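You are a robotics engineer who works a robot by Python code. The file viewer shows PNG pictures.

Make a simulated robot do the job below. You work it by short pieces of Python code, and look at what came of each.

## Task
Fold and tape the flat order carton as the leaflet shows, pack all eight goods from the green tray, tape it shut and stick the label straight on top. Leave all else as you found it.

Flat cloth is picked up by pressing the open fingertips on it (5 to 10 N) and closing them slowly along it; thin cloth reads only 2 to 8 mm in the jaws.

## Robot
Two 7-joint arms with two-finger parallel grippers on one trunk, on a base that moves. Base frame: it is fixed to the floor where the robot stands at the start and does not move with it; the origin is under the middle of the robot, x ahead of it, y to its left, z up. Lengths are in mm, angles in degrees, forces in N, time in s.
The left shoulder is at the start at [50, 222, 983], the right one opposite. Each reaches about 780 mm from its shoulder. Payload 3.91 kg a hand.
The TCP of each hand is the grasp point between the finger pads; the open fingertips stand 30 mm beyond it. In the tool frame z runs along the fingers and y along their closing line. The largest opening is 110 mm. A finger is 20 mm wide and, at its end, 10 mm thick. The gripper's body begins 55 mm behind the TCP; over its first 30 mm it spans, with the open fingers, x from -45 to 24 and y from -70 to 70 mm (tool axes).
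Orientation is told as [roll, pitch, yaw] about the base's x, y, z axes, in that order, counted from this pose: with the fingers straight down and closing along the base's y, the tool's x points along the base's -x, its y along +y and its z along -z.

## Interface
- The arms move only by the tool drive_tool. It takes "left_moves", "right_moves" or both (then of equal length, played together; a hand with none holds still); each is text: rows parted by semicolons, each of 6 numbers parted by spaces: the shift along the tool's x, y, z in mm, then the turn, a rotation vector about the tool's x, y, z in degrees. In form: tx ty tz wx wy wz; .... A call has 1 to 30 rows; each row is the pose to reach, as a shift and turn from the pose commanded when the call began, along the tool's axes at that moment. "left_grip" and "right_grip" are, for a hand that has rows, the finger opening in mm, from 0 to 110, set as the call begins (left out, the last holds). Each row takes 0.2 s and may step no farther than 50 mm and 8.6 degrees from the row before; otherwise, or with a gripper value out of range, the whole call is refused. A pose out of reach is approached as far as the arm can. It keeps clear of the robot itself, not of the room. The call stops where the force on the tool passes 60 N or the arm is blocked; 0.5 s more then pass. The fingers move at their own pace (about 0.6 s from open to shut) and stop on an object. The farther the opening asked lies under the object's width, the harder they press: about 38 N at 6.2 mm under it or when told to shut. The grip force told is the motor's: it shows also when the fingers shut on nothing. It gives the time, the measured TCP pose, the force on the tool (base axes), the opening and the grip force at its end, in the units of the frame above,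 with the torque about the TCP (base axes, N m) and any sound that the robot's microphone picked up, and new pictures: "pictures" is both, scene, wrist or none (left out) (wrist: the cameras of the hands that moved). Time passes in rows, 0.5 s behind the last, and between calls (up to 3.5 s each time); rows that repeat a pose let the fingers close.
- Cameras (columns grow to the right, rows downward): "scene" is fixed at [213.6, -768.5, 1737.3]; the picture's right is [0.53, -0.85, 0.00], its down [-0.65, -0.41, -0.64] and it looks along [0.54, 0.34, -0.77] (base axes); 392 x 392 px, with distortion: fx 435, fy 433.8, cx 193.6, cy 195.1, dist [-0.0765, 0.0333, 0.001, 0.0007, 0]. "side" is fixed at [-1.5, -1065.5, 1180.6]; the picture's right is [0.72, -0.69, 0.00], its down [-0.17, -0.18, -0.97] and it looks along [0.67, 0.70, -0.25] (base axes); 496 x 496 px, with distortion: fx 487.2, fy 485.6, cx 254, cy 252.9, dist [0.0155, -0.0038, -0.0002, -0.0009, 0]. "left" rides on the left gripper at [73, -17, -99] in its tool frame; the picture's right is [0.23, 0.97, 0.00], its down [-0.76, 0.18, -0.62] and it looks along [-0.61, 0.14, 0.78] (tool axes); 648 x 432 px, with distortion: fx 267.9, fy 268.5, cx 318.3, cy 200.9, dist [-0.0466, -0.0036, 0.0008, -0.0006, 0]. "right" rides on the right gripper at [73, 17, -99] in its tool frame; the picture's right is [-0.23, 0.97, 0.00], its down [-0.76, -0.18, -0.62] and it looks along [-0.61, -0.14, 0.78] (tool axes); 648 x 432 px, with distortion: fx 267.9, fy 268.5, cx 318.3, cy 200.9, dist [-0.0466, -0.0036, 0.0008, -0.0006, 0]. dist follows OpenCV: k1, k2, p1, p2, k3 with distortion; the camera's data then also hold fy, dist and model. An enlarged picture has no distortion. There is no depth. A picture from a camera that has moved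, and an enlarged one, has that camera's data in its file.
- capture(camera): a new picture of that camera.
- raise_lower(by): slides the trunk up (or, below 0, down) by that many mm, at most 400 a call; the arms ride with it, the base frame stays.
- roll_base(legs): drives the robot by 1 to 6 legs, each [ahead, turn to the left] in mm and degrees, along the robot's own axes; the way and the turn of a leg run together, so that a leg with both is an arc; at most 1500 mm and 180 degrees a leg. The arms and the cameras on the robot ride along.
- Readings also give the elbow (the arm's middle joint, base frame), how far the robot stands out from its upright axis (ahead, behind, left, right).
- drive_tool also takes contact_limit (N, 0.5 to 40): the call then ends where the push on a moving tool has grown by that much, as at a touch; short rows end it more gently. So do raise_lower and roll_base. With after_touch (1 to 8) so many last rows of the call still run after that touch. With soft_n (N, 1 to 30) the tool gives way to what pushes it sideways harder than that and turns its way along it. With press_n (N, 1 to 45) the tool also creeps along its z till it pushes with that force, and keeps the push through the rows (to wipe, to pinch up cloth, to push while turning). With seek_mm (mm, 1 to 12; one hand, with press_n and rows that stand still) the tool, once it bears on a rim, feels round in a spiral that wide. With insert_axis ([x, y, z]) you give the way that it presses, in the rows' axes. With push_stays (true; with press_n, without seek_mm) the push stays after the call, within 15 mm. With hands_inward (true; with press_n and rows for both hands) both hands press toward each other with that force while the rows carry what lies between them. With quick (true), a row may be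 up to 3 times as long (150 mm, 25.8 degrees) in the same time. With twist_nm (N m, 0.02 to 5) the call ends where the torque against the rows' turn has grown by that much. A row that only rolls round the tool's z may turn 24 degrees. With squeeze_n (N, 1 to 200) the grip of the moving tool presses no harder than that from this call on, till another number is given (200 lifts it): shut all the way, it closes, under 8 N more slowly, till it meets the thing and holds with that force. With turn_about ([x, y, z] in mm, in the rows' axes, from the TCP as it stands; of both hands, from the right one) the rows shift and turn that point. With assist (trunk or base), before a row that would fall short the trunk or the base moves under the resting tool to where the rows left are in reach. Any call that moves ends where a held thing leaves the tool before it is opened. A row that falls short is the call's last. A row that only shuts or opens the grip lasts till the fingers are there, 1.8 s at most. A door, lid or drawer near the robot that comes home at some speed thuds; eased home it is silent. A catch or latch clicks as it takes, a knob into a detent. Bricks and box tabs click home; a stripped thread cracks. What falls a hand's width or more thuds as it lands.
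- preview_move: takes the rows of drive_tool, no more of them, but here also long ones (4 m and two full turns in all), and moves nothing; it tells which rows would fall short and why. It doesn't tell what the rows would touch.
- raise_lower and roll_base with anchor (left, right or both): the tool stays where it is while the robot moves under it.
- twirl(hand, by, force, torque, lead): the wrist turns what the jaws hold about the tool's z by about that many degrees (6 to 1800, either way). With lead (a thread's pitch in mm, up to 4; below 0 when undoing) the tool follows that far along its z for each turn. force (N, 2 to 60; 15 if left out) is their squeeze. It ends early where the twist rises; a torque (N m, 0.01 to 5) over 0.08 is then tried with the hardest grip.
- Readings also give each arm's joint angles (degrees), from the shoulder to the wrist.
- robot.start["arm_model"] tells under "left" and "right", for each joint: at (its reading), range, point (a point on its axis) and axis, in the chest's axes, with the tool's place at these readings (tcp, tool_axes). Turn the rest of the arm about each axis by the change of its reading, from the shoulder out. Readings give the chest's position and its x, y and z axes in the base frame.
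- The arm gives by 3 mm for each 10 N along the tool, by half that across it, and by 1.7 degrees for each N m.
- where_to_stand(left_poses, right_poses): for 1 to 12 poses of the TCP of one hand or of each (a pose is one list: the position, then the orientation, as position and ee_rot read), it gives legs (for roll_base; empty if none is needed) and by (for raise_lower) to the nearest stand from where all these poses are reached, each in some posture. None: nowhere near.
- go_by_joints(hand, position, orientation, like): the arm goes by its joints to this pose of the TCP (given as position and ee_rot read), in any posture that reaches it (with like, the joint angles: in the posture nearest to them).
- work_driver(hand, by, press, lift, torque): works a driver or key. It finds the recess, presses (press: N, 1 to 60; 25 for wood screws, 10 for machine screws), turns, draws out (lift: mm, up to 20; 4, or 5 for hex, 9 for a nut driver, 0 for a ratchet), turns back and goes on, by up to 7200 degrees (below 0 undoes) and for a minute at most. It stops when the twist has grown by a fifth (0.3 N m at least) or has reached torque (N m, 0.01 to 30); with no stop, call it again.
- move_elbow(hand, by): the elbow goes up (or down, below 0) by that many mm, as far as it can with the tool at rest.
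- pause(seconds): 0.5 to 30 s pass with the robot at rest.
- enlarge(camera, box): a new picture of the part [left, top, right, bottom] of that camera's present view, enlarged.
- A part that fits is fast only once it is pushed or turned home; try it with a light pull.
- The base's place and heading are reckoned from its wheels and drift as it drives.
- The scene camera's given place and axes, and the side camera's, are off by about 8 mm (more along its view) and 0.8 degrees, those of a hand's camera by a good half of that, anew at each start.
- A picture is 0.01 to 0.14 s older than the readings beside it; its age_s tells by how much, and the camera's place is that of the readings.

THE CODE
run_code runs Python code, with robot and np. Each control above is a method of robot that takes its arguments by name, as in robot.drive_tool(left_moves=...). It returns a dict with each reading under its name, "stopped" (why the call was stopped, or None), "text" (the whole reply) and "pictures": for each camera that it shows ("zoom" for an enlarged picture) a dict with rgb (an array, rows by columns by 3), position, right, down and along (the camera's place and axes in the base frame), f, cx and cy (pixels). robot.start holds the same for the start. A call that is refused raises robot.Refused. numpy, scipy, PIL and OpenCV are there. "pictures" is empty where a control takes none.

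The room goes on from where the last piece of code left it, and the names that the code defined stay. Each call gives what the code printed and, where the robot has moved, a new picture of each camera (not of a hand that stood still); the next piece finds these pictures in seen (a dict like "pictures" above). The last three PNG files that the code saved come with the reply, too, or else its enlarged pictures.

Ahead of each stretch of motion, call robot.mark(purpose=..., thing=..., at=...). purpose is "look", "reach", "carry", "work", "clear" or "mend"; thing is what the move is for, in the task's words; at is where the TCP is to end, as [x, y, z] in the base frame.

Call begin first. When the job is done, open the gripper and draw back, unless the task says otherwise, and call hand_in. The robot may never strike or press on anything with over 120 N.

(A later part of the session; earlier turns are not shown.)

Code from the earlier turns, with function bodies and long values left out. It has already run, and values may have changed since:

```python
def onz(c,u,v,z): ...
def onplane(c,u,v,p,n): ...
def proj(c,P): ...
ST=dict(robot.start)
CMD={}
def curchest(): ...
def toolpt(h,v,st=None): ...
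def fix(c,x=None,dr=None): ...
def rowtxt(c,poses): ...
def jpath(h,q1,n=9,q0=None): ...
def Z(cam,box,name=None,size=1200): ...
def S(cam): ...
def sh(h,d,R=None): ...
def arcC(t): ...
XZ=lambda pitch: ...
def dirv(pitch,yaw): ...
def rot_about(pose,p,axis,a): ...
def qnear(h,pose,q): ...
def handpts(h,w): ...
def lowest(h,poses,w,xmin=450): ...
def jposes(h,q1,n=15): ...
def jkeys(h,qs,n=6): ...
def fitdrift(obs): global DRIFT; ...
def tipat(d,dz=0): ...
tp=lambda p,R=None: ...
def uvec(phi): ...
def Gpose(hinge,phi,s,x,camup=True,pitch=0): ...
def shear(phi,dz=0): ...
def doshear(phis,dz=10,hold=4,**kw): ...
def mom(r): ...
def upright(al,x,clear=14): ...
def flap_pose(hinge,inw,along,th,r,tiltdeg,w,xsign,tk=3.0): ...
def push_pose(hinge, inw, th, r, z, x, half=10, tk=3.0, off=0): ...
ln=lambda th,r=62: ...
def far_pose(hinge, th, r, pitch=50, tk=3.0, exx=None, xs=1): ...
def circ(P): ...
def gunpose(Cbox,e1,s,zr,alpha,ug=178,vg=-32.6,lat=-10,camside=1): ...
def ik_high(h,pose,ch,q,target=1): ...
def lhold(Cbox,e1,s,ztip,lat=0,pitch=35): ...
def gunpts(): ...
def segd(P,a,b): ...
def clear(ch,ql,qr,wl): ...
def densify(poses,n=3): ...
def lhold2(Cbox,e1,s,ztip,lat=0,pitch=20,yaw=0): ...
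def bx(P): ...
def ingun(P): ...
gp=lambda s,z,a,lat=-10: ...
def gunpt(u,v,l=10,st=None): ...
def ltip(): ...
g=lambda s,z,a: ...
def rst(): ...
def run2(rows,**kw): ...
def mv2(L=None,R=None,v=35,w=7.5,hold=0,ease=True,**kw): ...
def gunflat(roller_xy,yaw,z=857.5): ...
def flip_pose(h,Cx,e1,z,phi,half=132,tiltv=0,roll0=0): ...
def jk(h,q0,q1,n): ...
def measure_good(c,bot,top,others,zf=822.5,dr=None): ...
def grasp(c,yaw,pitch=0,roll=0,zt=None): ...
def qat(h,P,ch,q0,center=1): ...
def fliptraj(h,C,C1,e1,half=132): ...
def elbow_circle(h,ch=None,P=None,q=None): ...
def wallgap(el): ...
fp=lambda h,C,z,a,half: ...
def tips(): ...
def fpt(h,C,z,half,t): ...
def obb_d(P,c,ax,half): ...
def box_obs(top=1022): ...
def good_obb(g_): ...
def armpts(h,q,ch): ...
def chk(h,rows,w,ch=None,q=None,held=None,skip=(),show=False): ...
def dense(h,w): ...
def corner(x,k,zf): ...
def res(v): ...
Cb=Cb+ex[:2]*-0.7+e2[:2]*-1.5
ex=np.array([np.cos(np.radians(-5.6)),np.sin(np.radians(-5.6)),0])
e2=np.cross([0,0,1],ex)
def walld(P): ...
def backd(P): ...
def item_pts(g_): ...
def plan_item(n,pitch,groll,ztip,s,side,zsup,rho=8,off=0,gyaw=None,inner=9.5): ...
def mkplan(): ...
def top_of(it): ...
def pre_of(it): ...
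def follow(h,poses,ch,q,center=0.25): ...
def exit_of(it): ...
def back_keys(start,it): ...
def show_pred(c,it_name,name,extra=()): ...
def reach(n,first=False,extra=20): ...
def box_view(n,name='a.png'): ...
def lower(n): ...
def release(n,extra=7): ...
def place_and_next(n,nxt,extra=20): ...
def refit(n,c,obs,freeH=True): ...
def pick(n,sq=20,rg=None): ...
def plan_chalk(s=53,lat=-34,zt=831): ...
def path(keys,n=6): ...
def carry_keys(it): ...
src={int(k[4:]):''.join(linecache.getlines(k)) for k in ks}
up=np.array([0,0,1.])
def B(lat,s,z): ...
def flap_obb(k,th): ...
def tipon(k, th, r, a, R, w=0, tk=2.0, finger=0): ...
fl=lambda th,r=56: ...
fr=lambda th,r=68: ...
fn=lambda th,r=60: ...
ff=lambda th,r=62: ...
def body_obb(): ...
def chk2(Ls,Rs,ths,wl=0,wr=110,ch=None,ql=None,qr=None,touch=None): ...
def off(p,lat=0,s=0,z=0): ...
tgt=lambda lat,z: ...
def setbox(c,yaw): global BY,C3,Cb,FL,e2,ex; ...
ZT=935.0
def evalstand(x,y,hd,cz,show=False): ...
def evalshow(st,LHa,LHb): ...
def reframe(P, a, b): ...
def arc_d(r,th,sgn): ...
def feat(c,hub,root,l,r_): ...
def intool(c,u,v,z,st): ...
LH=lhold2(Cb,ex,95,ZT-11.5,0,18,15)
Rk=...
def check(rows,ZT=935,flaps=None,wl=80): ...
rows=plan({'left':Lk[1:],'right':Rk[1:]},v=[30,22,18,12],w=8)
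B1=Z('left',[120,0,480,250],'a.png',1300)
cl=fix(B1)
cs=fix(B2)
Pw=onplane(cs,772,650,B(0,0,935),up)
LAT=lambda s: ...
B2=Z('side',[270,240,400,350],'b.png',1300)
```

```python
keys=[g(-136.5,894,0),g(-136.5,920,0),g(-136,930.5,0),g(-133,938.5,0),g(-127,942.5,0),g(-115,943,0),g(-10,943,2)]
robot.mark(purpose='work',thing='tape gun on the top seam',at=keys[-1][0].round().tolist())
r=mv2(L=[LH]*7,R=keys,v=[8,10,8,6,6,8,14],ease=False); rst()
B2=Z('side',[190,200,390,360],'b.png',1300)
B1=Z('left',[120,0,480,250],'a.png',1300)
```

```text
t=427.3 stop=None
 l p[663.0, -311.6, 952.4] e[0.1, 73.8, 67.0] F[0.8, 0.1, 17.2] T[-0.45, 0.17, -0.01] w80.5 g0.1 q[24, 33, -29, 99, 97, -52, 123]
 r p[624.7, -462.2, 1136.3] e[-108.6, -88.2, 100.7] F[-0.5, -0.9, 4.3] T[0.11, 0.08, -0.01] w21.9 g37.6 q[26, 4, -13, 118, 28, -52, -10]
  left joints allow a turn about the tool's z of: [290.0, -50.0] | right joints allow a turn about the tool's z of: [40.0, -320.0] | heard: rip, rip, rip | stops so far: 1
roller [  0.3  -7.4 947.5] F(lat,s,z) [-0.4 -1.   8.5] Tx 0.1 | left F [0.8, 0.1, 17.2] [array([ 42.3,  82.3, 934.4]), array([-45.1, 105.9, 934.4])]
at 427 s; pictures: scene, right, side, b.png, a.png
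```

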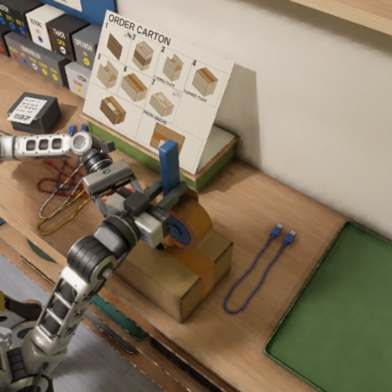

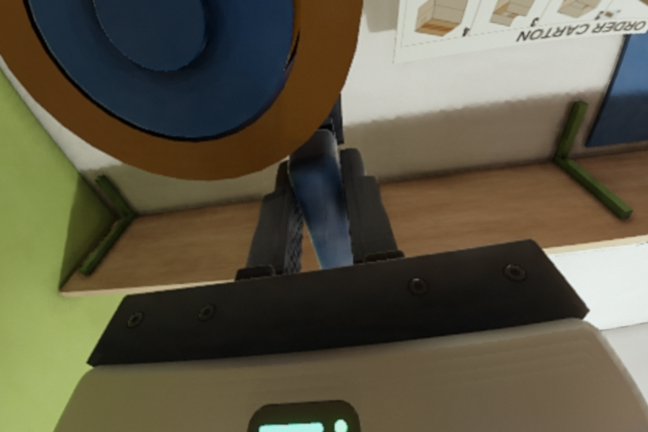

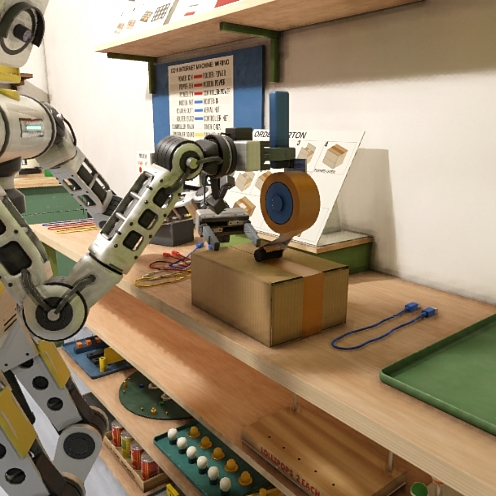

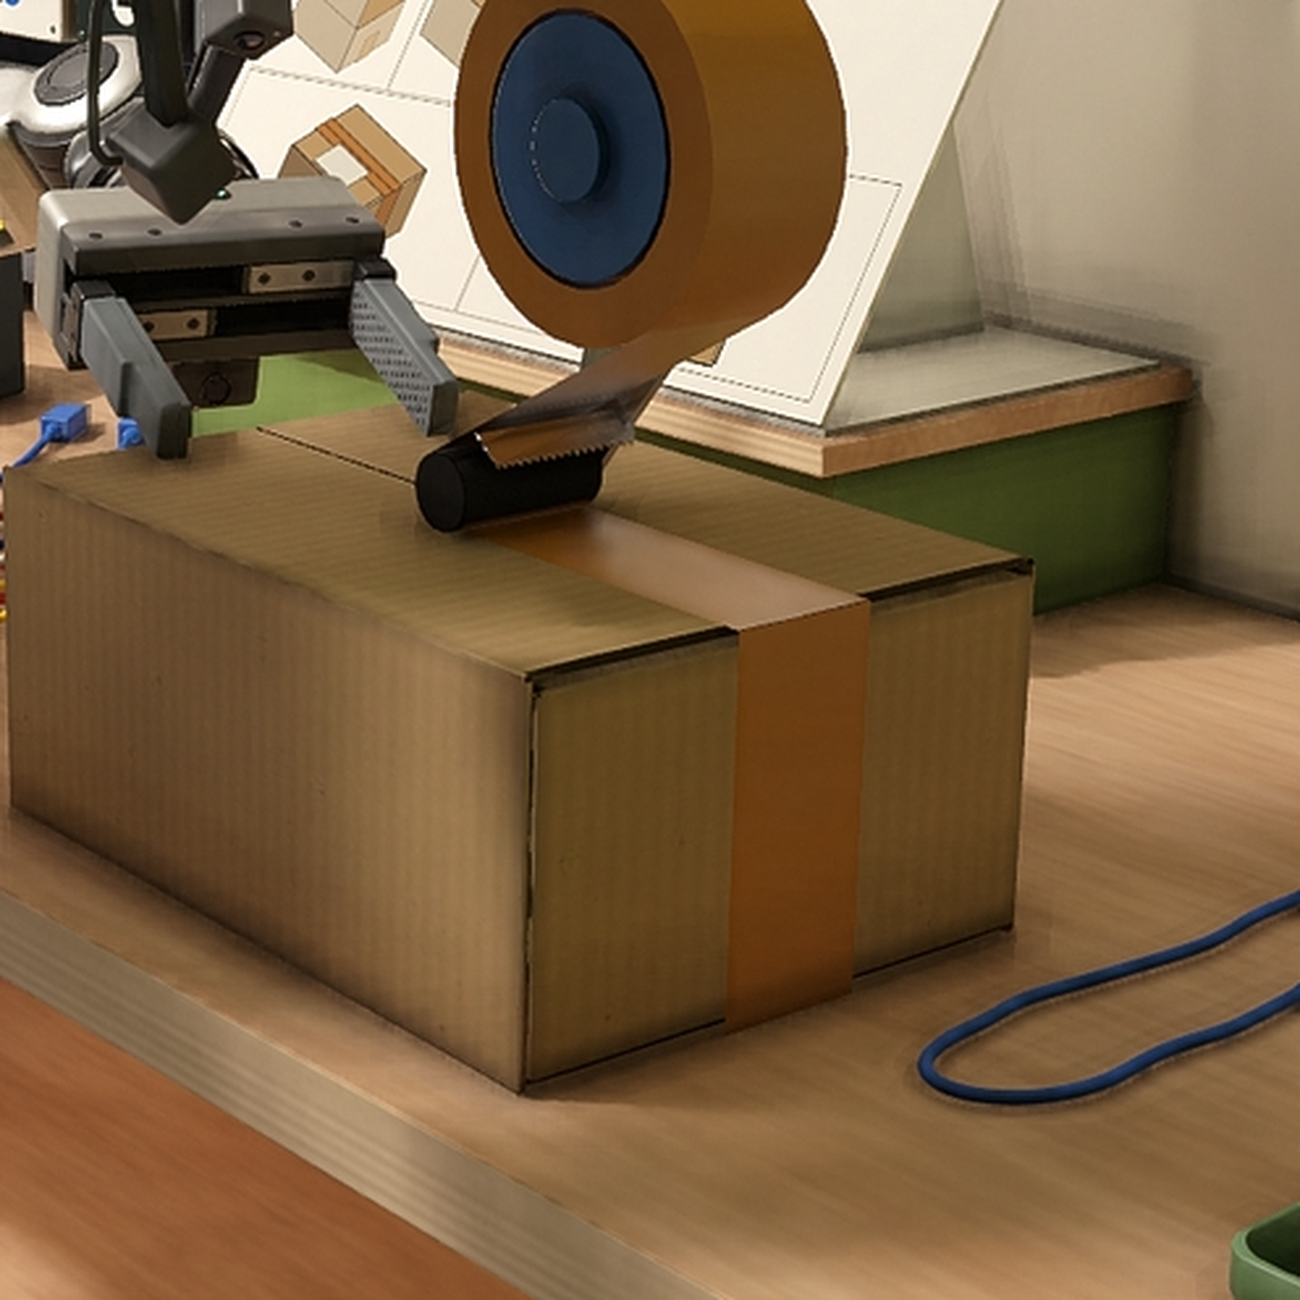

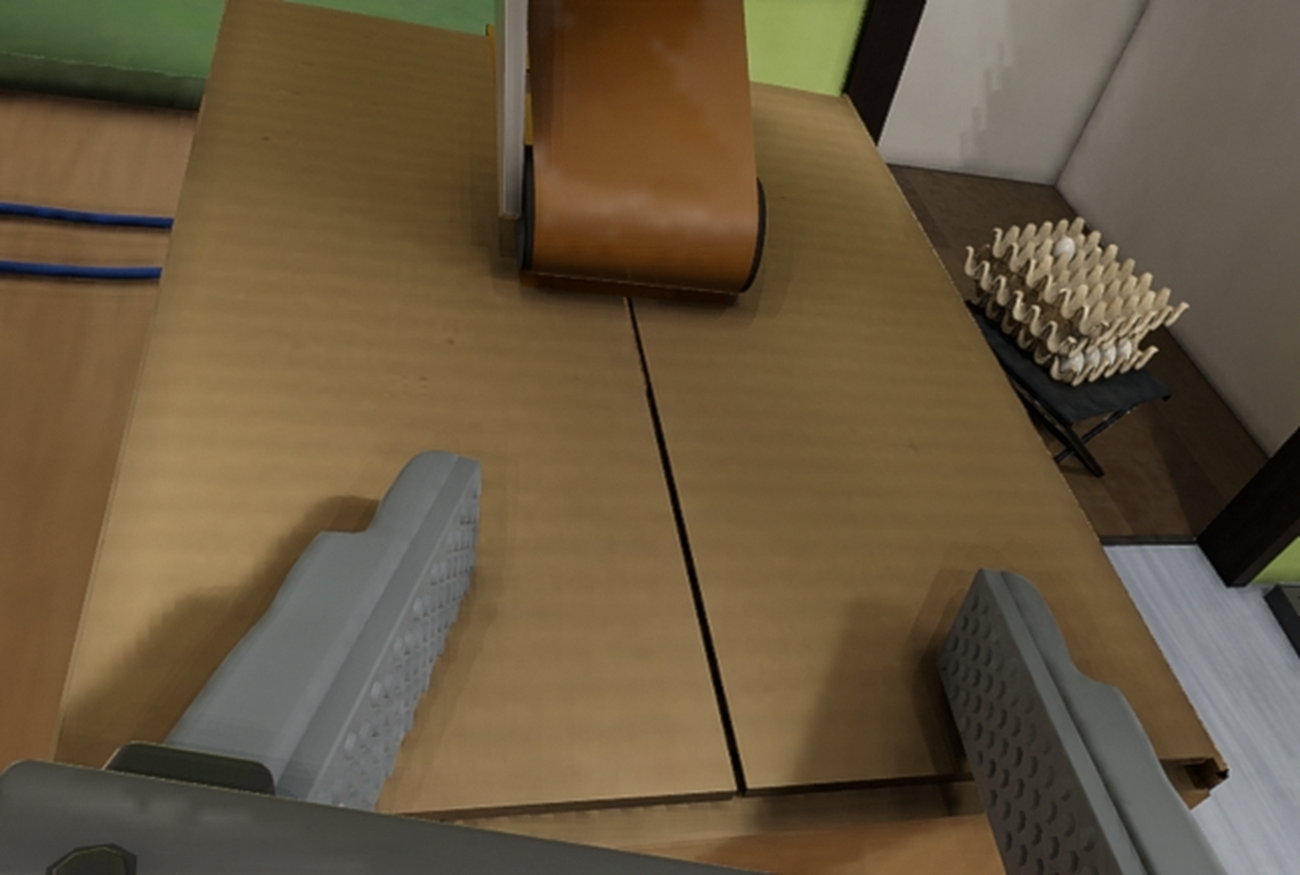

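```python
G0=g(-10,943,2); CMD['right']=G0
LH2=lhold2(Cb,ex,95,ZT-12,66,18,30)
robot.mark(purpose='work',thing='carton, held for taping',at=LH2[0].round().tolist())
r=mv2(L=[lhold2(Cb,ex,95,ZT+12.5,5,18,16),lhold2(Cb,ex,95,ZT+14.5,58,18,28),lhold2(Cb,ex,95,ZT+4.5,66,18,30),LH2],R=[G0]*4,v=[20,25,12,8],lg=0,ease=False); rst()
print(ST['left_elbow'],ST['right_elbow'])
CH=curchest()
st4=[(25,943,9),(55,943,21),(85,943,35),(108,943,47),(124,943,54),(138,943,58),(146,939.5,58),(149,932.5,58),(147,921.5,58),(145,913,58),(145,888,58),(143,888,46),(140,888,34)]
FR=follow('right',[g(*k) for k in st4],CH,ST['right_joint angles'])
for k,f in zip(st4,FR): print(k,f[0].round(),round(f[2]),[round(v) for v in clear(CH,np.array(ST['left_joint angles']),f[0],0).values()])
B1=Z('left',[200,0,648,300],'a.png',1300)
```

```text
!! off target right [-1.1  2.3  4.2] 0.7591729536574175
t=429.1 stop=None
 l p[733.8, -324.6, 951.7] e[-1.7, 73.7, 50.0] F[0.1, 0.0, 17.1] T[-0.31, 0.27, -0.05] w0.1 g25.4 q[43, 25, -29, 65, 109, -78, 100]
 r p[624.9, -461.7, 1136.3] e[-111.3, -88.2, 103.5] F[-0.6, -1.1, 3.6] T[0.12, 0.02, 0.0] w21.9 g37.7 q[26, 4, -13, 118, 28, -52, -10]
  left joints allow a turn about the tool's z of: [270.0, -70.0] | right joints allow a turn about the tool's z of: [40.0, -320.0] | stops so far: 1
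roller [  0.6  -6.7 947.5] F(lat,s,z) [-0.4 -1.2  7.8] Tx 0.12 | left F [0.1, 0.0, 17.1] [array([ 68.7,  91.1, 933.7]), array([ 59.9,  96.2, 933.6])]
[663.5, 40.1, 985.9] [258.0, -369.9, 920.3]
(25, 943, 9) [ 25.   2. -22. 122.  15. -53.  -7.] 22 [59, 216, 371, 166, 252, 350]
(55, 943, 21) [ 25.  -1. -35. 123.  -1. -55.  -7.] 21 [31, 172, 311, 116, 200, 281]
(85, 943, 35) [ 25.  -4. -50. 121. -18. -57.  -8.] 19 [23, 123, 240, 89, 147, 206]
(108, 943, 47) [ 26.  -7. -61. 116. -30. -58.  -9.] 16 [22, 80, 166, 86, 102, 149]
(124, 943, 54) [ 27.  -8. -67. 112. -36. -60.  -8.] 15 [21, 54, 123, 82, 73, 116]
(138, 943, 58) [ 29. -10. -72. 108. -40. -62.  -7.] 13 [20, 36, 96, 87, 53, 94]
(146, 939.5, 58) [ 30. -11. -73. 107. -41. -63.  -5.] 12 [19, 30, 89, 91, 47, 87]
(149, 932.5, 58) [ 30. -10. -75. 106. -42. -63.  -3.] 13 [20, 25, 83, 90, 41, 85]
(147, 921.5, 58) [ 30.  -9. -76. 106. -42. -62.  -1.] 14 [20, 25, 77, 84, 36, 89]
(145, 913, 58) [ 30.  -8. -76. 105. -43. -62.   1.] 15 [22, 26, 74, 80, 34, 92]
(145, 888, 58) [ 29.  -7. -78. 103. -47. -59.   6.] 16 [21, 19, 60, 70, 28, 99]
(143, 888, 46) [ 29.  -4. -72. 109. -40. -59.  10.] 19 [22, 43, 116, 63, 56, 123]
(140, 888, 34) [ 29.  -0. -66. 114. -34. -57.  16.] 23 [23, 68, 175, 64, 90, 156]
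at 429 s; pictures: scene, left, side, a.png
```

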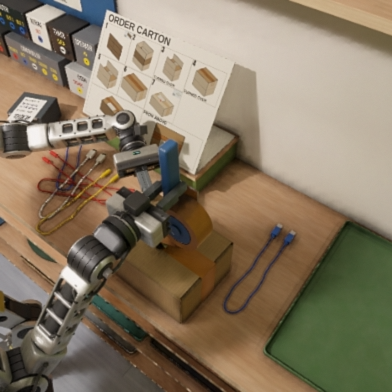

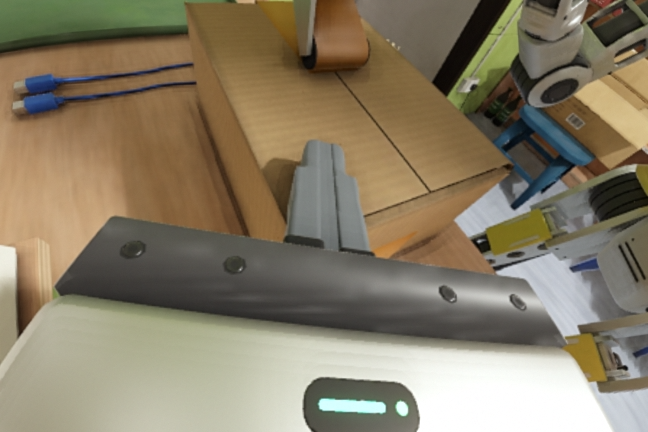

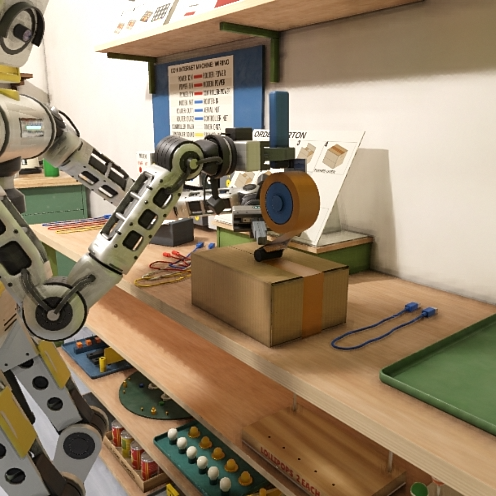

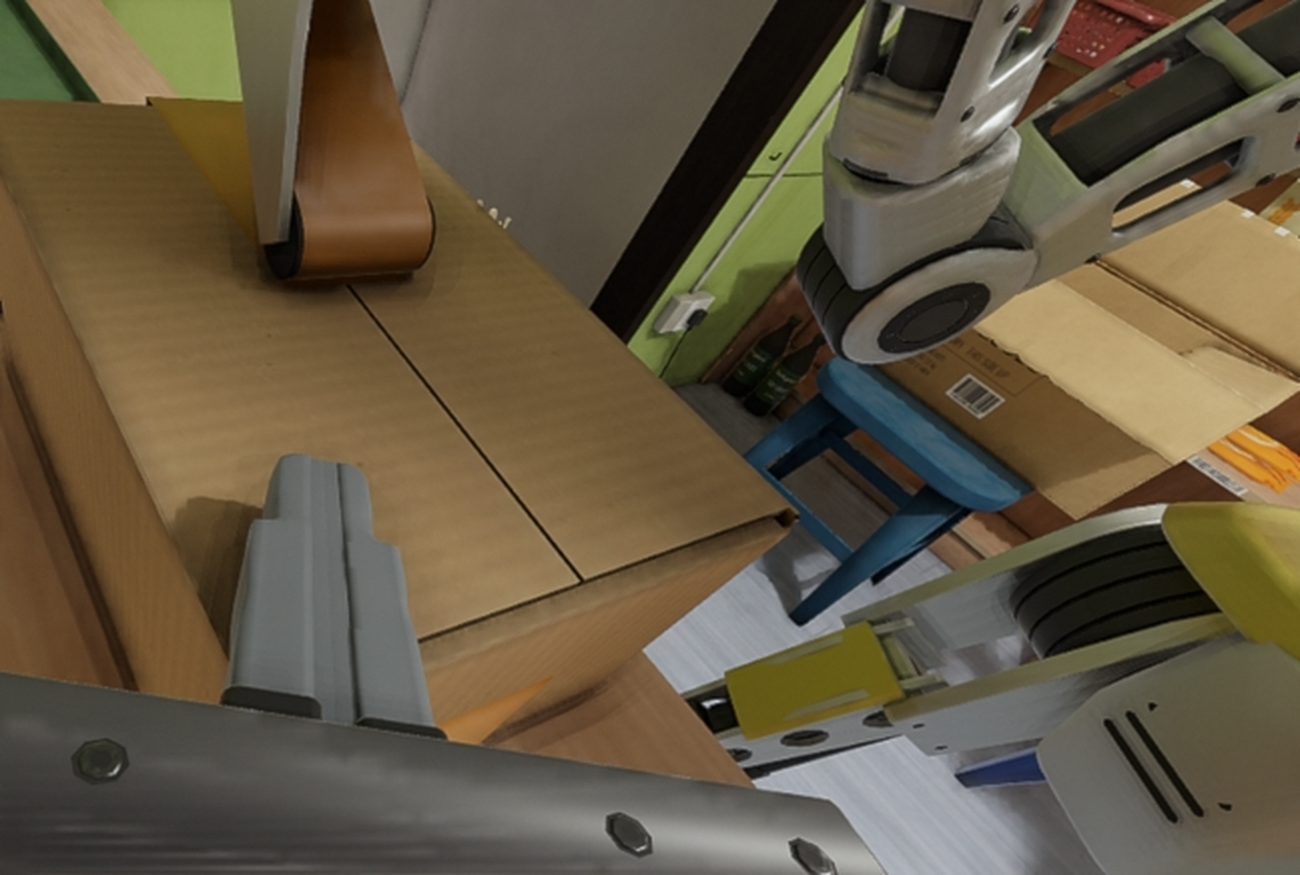

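```python
cl=fix(B1)
print('seam end',bx(onz(cl,583,580,935)),'corner',bx(onz(cl,797,517,932)),'flap end',bx(onz(cl,420,637,935)),'short hinge',bx(onz(cl,600,598,930)),'foot',bx(onz(cl,606,677,820)),'roller contact',bx(onz(cl,350,287,935)))
print('bottom tail top',bx(onplane(cl,549,679,B(0,131.5,0),e2)))
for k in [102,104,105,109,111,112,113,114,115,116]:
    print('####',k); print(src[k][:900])
```

```text
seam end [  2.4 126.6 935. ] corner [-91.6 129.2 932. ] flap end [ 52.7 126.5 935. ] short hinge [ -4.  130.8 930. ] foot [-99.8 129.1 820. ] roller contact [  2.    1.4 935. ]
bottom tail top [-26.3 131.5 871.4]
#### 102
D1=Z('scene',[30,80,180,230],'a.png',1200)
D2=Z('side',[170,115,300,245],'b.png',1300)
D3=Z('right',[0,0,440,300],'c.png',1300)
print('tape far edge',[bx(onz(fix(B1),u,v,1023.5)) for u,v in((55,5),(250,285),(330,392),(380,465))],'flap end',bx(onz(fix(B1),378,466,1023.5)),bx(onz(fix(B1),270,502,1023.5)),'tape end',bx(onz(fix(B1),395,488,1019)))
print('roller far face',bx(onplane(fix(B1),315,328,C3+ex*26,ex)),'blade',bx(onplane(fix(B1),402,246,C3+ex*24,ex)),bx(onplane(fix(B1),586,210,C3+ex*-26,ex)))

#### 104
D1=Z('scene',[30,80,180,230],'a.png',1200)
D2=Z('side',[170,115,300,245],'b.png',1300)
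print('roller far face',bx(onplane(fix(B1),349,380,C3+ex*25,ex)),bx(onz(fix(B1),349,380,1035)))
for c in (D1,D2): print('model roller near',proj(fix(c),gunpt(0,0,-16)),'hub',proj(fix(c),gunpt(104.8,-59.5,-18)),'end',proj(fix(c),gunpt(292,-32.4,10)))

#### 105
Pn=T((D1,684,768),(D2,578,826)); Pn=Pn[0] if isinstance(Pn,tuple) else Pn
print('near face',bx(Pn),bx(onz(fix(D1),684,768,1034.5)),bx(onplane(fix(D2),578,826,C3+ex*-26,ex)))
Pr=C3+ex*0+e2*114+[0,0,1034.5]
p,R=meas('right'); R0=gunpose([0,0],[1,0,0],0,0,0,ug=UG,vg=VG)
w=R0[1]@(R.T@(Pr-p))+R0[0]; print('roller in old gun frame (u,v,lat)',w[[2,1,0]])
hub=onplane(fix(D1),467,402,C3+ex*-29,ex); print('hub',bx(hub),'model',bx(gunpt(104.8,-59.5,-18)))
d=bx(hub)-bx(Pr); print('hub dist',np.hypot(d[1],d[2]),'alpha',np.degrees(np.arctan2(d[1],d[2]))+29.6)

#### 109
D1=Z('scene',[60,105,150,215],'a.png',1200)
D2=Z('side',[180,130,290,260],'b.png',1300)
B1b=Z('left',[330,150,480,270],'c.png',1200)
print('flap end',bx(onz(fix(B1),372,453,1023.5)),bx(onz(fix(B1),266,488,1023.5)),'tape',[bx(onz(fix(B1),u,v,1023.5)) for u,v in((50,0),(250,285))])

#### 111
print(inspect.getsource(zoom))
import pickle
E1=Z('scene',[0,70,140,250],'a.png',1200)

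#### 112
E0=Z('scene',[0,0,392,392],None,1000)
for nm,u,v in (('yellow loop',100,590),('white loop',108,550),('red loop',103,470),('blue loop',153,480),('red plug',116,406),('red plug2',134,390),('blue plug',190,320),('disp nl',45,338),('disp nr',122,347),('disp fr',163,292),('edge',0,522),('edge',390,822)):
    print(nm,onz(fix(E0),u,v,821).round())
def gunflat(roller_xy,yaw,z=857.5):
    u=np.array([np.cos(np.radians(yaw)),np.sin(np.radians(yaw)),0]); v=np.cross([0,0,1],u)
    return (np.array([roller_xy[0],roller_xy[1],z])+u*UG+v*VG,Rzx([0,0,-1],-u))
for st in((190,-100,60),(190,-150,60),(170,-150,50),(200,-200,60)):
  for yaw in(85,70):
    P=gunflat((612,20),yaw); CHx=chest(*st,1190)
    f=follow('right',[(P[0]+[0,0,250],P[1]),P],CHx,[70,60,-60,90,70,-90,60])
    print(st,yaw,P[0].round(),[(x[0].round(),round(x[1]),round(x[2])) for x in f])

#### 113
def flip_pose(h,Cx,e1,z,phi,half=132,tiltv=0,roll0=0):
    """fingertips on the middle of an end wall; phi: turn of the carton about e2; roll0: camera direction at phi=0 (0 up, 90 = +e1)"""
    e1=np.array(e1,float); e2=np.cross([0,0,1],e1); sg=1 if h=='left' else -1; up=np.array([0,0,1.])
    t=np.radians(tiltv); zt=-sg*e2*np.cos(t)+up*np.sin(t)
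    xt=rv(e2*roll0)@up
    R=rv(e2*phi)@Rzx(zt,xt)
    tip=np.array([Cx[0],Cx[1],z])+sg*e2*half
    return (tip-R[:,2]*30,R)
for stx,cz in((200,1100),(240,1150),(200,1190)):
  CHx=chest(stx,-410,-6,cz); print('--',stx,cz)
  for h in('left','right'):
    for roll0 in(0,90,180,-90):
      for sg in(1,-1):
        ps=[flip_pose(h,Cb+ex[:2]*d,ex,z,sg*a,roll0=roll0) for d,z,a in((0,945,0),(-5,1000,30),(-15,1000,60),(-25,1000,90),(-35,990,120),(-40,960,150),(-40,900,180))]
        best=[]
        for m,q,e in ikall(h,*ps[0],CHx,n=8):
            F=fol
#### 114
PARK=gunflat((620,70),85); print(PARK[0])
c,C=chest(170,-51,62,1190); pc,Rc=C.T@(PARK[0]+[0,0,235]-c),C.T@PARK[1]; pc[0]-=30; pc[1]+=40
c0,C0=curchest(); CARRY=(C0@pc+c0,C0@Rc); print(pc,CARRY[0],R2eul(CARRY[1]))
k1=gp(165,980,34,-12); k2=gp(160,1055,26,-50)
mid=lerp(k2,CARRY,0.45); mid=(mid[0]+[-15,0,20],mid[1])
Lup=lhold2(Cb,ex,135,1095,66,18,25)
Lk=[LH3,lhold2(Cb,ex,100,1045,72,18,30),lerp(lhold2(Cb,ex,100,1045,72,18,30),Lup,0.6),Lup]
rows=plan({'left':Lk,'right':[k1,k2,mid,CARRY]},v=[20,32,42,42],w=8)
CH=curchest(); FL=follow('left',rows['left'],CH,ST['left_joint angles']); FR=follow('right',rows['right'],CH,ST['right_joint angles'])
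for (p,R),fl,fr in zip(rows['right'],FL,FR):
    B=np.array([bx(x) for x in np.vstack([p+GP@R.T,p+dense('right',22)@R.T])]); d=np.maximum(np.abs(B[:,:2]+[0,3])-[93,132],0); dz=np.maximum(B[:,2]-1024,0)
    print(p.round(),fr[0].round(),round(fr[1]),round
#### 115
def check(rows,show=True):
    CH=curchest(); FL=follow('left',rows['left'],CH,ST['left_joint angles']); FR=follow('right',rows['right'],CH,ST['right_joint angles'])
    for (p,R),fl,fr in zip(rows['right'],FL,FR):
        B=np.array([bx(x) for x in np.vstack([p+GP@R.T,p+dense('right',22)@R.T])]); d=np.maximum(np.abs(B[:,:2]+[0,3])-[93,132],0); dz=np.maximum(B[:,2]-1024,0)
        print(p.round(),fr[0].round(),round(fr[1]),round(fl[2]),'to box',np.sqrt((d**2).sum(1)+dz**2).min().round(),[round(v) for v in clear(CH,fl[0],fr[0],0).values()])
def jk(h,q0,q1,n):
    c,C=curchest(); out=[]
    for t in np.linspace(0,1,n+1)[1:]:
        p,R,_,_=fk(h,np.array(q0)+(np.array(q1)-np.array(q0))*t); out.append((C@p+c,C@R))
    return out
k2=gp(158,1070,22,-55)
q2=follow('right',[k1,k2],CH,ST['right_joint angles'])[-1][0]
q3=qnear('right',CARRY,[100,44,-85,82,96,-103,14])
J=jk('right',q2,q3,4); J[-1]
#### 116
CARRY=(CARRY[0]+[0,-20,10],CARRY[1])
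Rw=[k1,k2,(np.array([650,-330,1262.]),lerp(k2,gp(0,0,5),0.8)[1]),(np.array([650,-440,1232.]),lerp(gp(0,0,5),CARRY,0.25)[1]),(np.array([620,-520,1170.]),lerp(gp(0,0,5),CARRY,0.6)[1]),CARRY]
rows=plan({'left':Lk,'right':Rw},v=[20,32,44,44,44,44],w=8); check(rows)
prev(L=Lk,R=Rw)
at 429 s; pictures: none, as the robot has not moved
```

```python
LAT=lambda s:-10.0+1.8*(s+130)/260
st4=[(25,943,9),(55,943,21),(85,943,35),(108,943,47),(124,943,54),(138,943,58),(147,939.5,58),(150,932.5,58),(148,922,58),(144.5,916,58)]
robot.mark(purpose='work',thing='tape gun on the top seam',at=g(142,888,58)[0].round().tolist())
r=mv2(L=[LH2]*len(st4),R=[g(*k) for k in st4],v=[24,26,26,26,22,12,7,6,6,6],w=5,ease=False); rst()
B1=Z('left',[300,60,648,330],'a.png',1300)
```

```text
t=433.4 stop=None
 l p[734.1, -324.9, 951.6] e[-1.7, 73.8, 50.0] F[0.7, -0.4, 17.3] T[-0.38, 0.3, -0.03] w0.1 g25.4 q[43, 25, -29, 65, 109, -78, 100]
 r p[669.9, -142.0, 1045.0] e[-90.2, -32.5, 82.4] F[0.7, 2.6, -3.3] T[0.59, -0.04, 0.02] w21.9 g37.9 q[29, -8, -75, 106, -44, -61, 0]
  left joints allow a turn about the tool's z of: [270.0, -70.0] | right joints allow a turn about the tool's z of: [10.0, -240.0] | heard: rip, rip | stops so far: 1
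roller [ -0.3 147.6 915.8] F(lat,s,z) [0.3 2.7 0.9] Tx 0.59 | left F [0.7, -0.4, 17.3] [array([ 69. ,  90.8, 933.7]), array([ 60.3,  95.9, 933.6])]
at 433 s; pictures: scene, right, side, a.png
```

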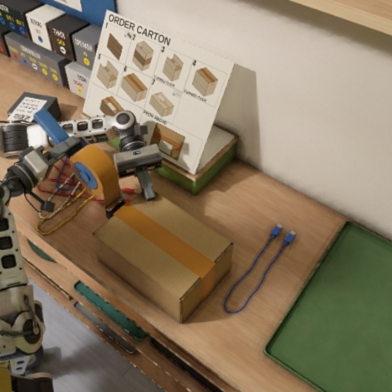

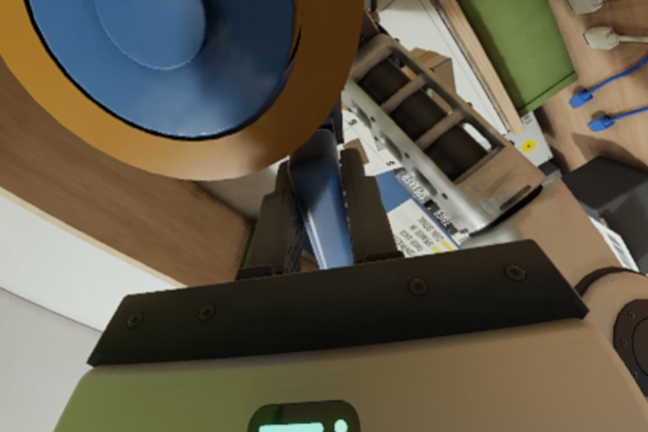

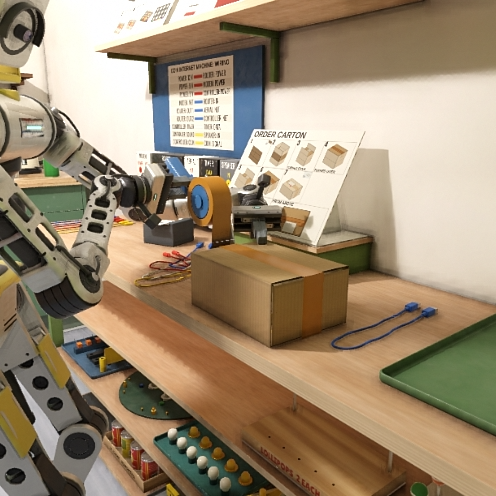

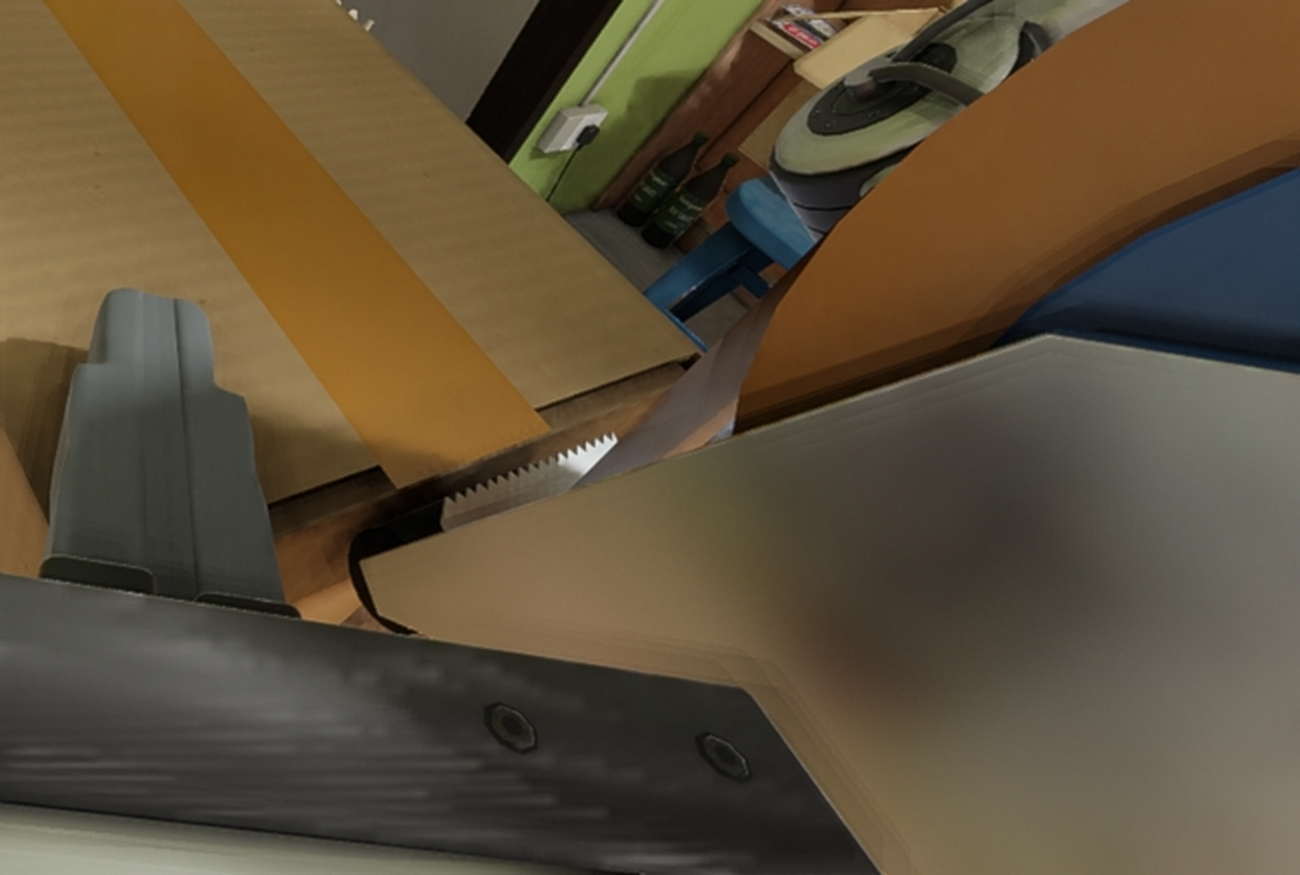

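```python
ks=[(144.5,888,58),(144.5,889,48),(144,890,38),(143.5,890,34)]
r=mv2(L=[LH2]*4,R=[g(*k) for k in ks],v=[9,14,12,10],w=[4,4,3,2],ease=False); rst()
B1=Z('left',[300,60,648,330],'a.png',1300); B1b=Z('left',[330,150,480,270],'c.png',1200)
```

```text
t=435.9 stop=None
 l p[734.1, -324.6, 951.6] e[-1.8, 74.0, 50.0] F[-0.3, -0.6, 15.9] T[-0.39, 0.25, -0.04] w0.1 g25.4 q[43, 25, -29, 65, 109, -78, 100]
 r p[662.7, -206.2, 1067.2] e[-89.8, -57.4, 82.2] F[-0.1, 6.6, -3.1] T[0.96, 0.04, -0.11] w21.9 g37.9 q[26, -3, -64, 114, -34, -56, 12]
  left joints allow a turn about the tool's z of: [270.0, -70.0] | right joints allow a turn about the tool's z of: [20.0, -280.0] | heard: snap | stops so far: 1
roller [  0.6 150.5 890.8] F(lat,s,z) [-1.   6.5  1.1] Tx 0.95 | left F [-0.3, -0.6, 15.9] [array([ 69. ,  91.1, 933.8]), array([ 60.2,  96.2, 933.7])]
at 436 s; pictures: scene, right, side, a.png, c.png
```

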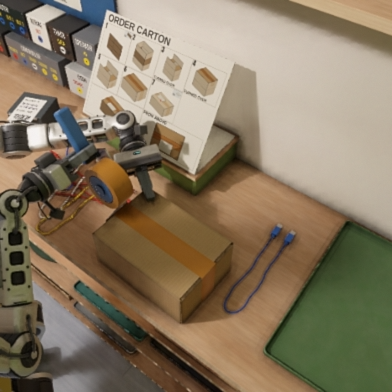

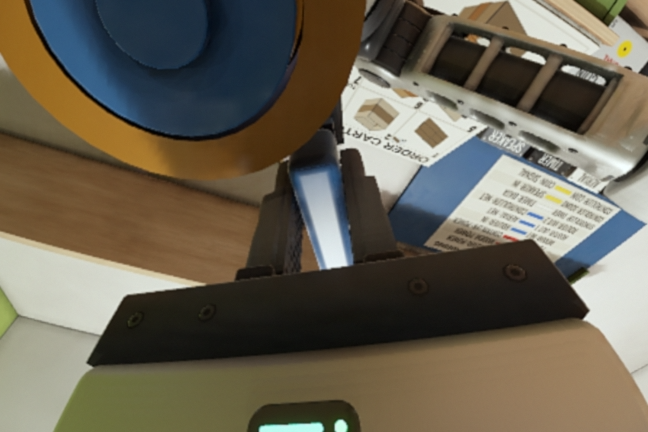

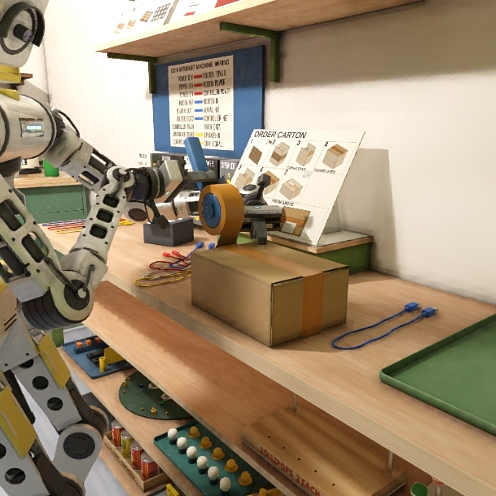

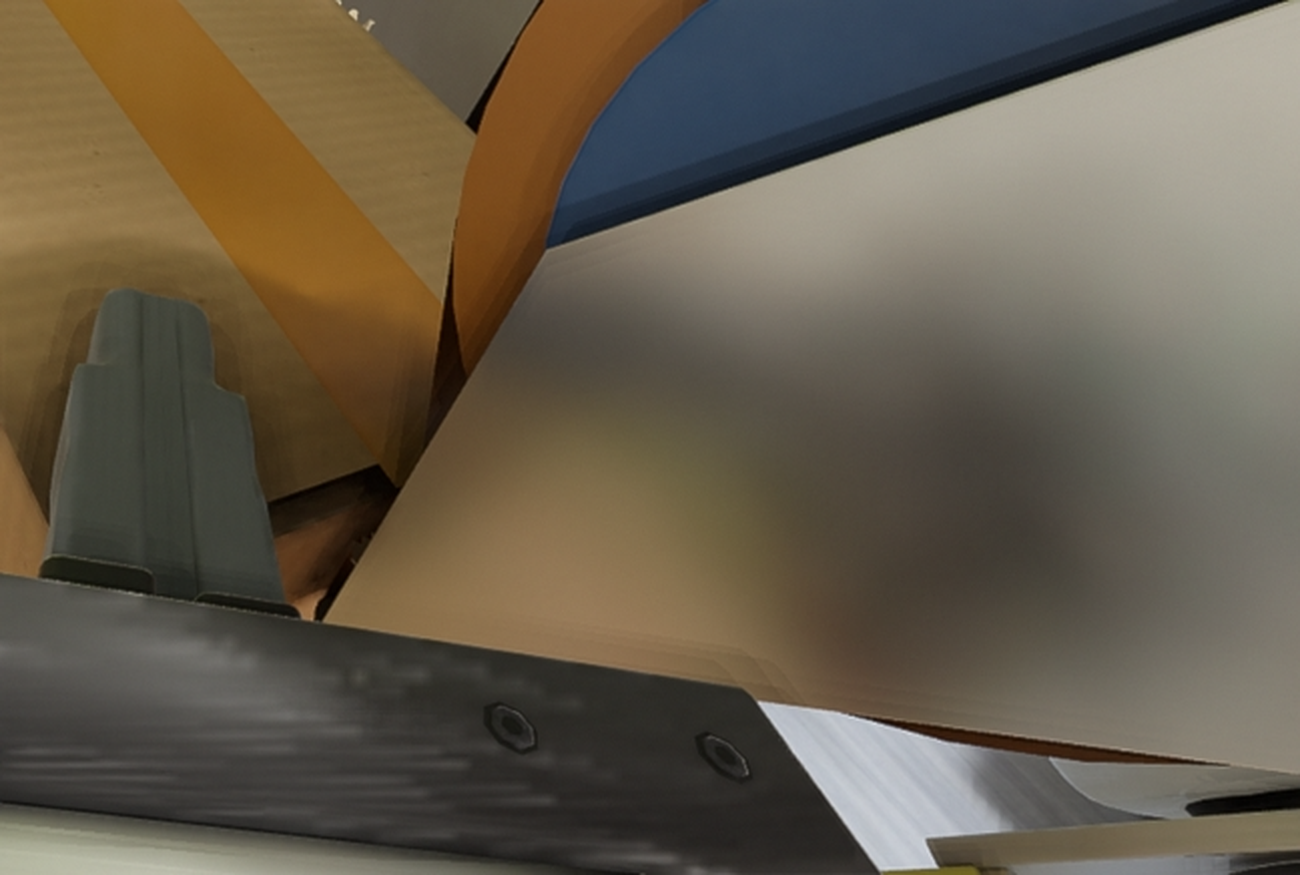

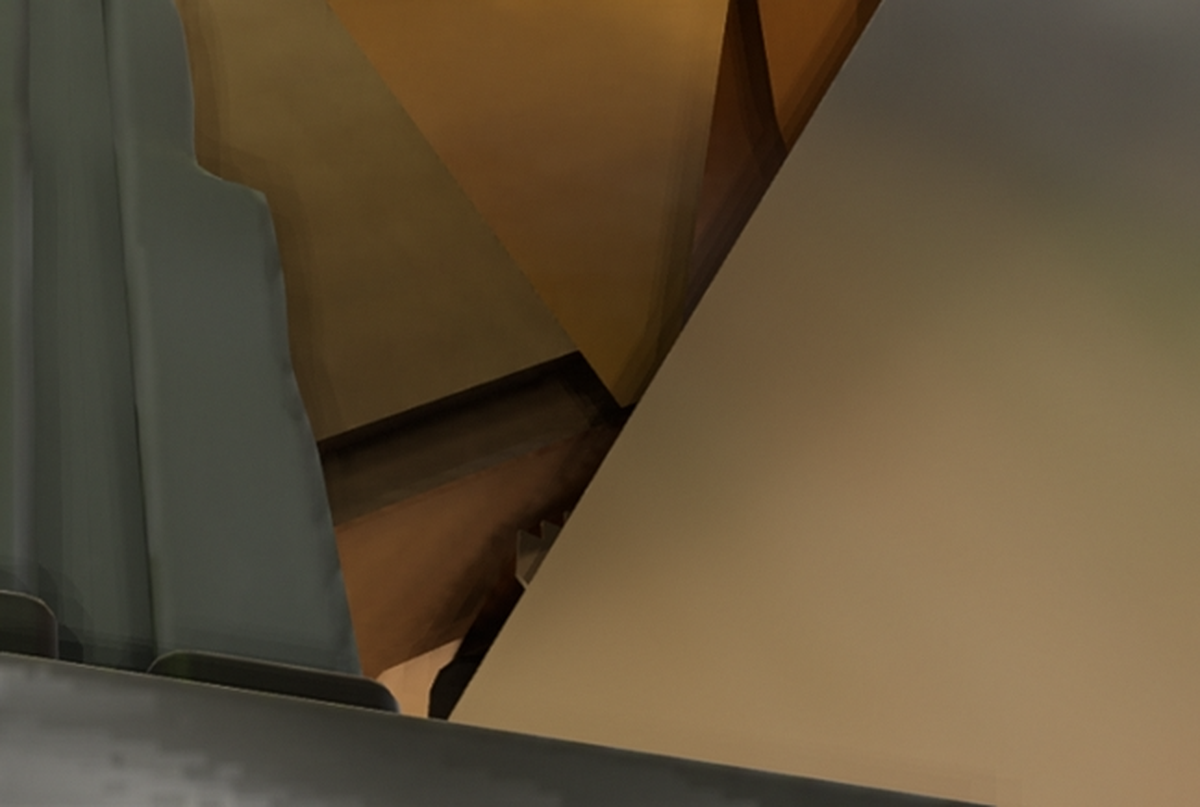

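```python
k1=gp(180,908,33,-16)
robot.mark(purpose='clear',thing='tape gun',at=k1[0].round().tolist())
r=mv2(L=[LH2,LH2],R=[gp(164,894,34,-11),k1],v=[14,20],ease=False); rst()
B1b=Z('left',[300,100,560,300],'c.png',1200); B3=Z('scene',[80,170,260,330],'b.png',1200)
```

```text
t=437.1 stop=None
 l p[734.1, -325.1, 951.6] e[-1.8, 73.9, 50.2] F[-1.2, -0.3, 17.8] T[-0.35, 0.26, -0.01] w0.1 g26.1 q[43, 25, -29, 65, 109, -78, 100]
 r p[660.0, -175.0, 1083.8] e[-90.2, -56.7, 82.3] F[-0.2, 0.0, -3.6] T[0.25, -0.01, 0.01] w21.9 g38.4 q[25, -8, -66, 114, -37, -60, 10]
  left joints allow a turn about the tool's z of: [270.0, -70.0] | right joints allow a turn about the tool's z of: [0.0, -280.0] | stops so far: 1
roller [ -6.1 178.9 908.3] F(lat,s,z) [-0.2 -0.   0.6] Tx 0.25 | left F [-1.2, -0.3, 17.8] [array([ 69.1,  90.6, 933.7]), array([ 60.4,  95.6, 933.6])]
at 437 s; pictures: scene, right, side, c.png, b.png
```

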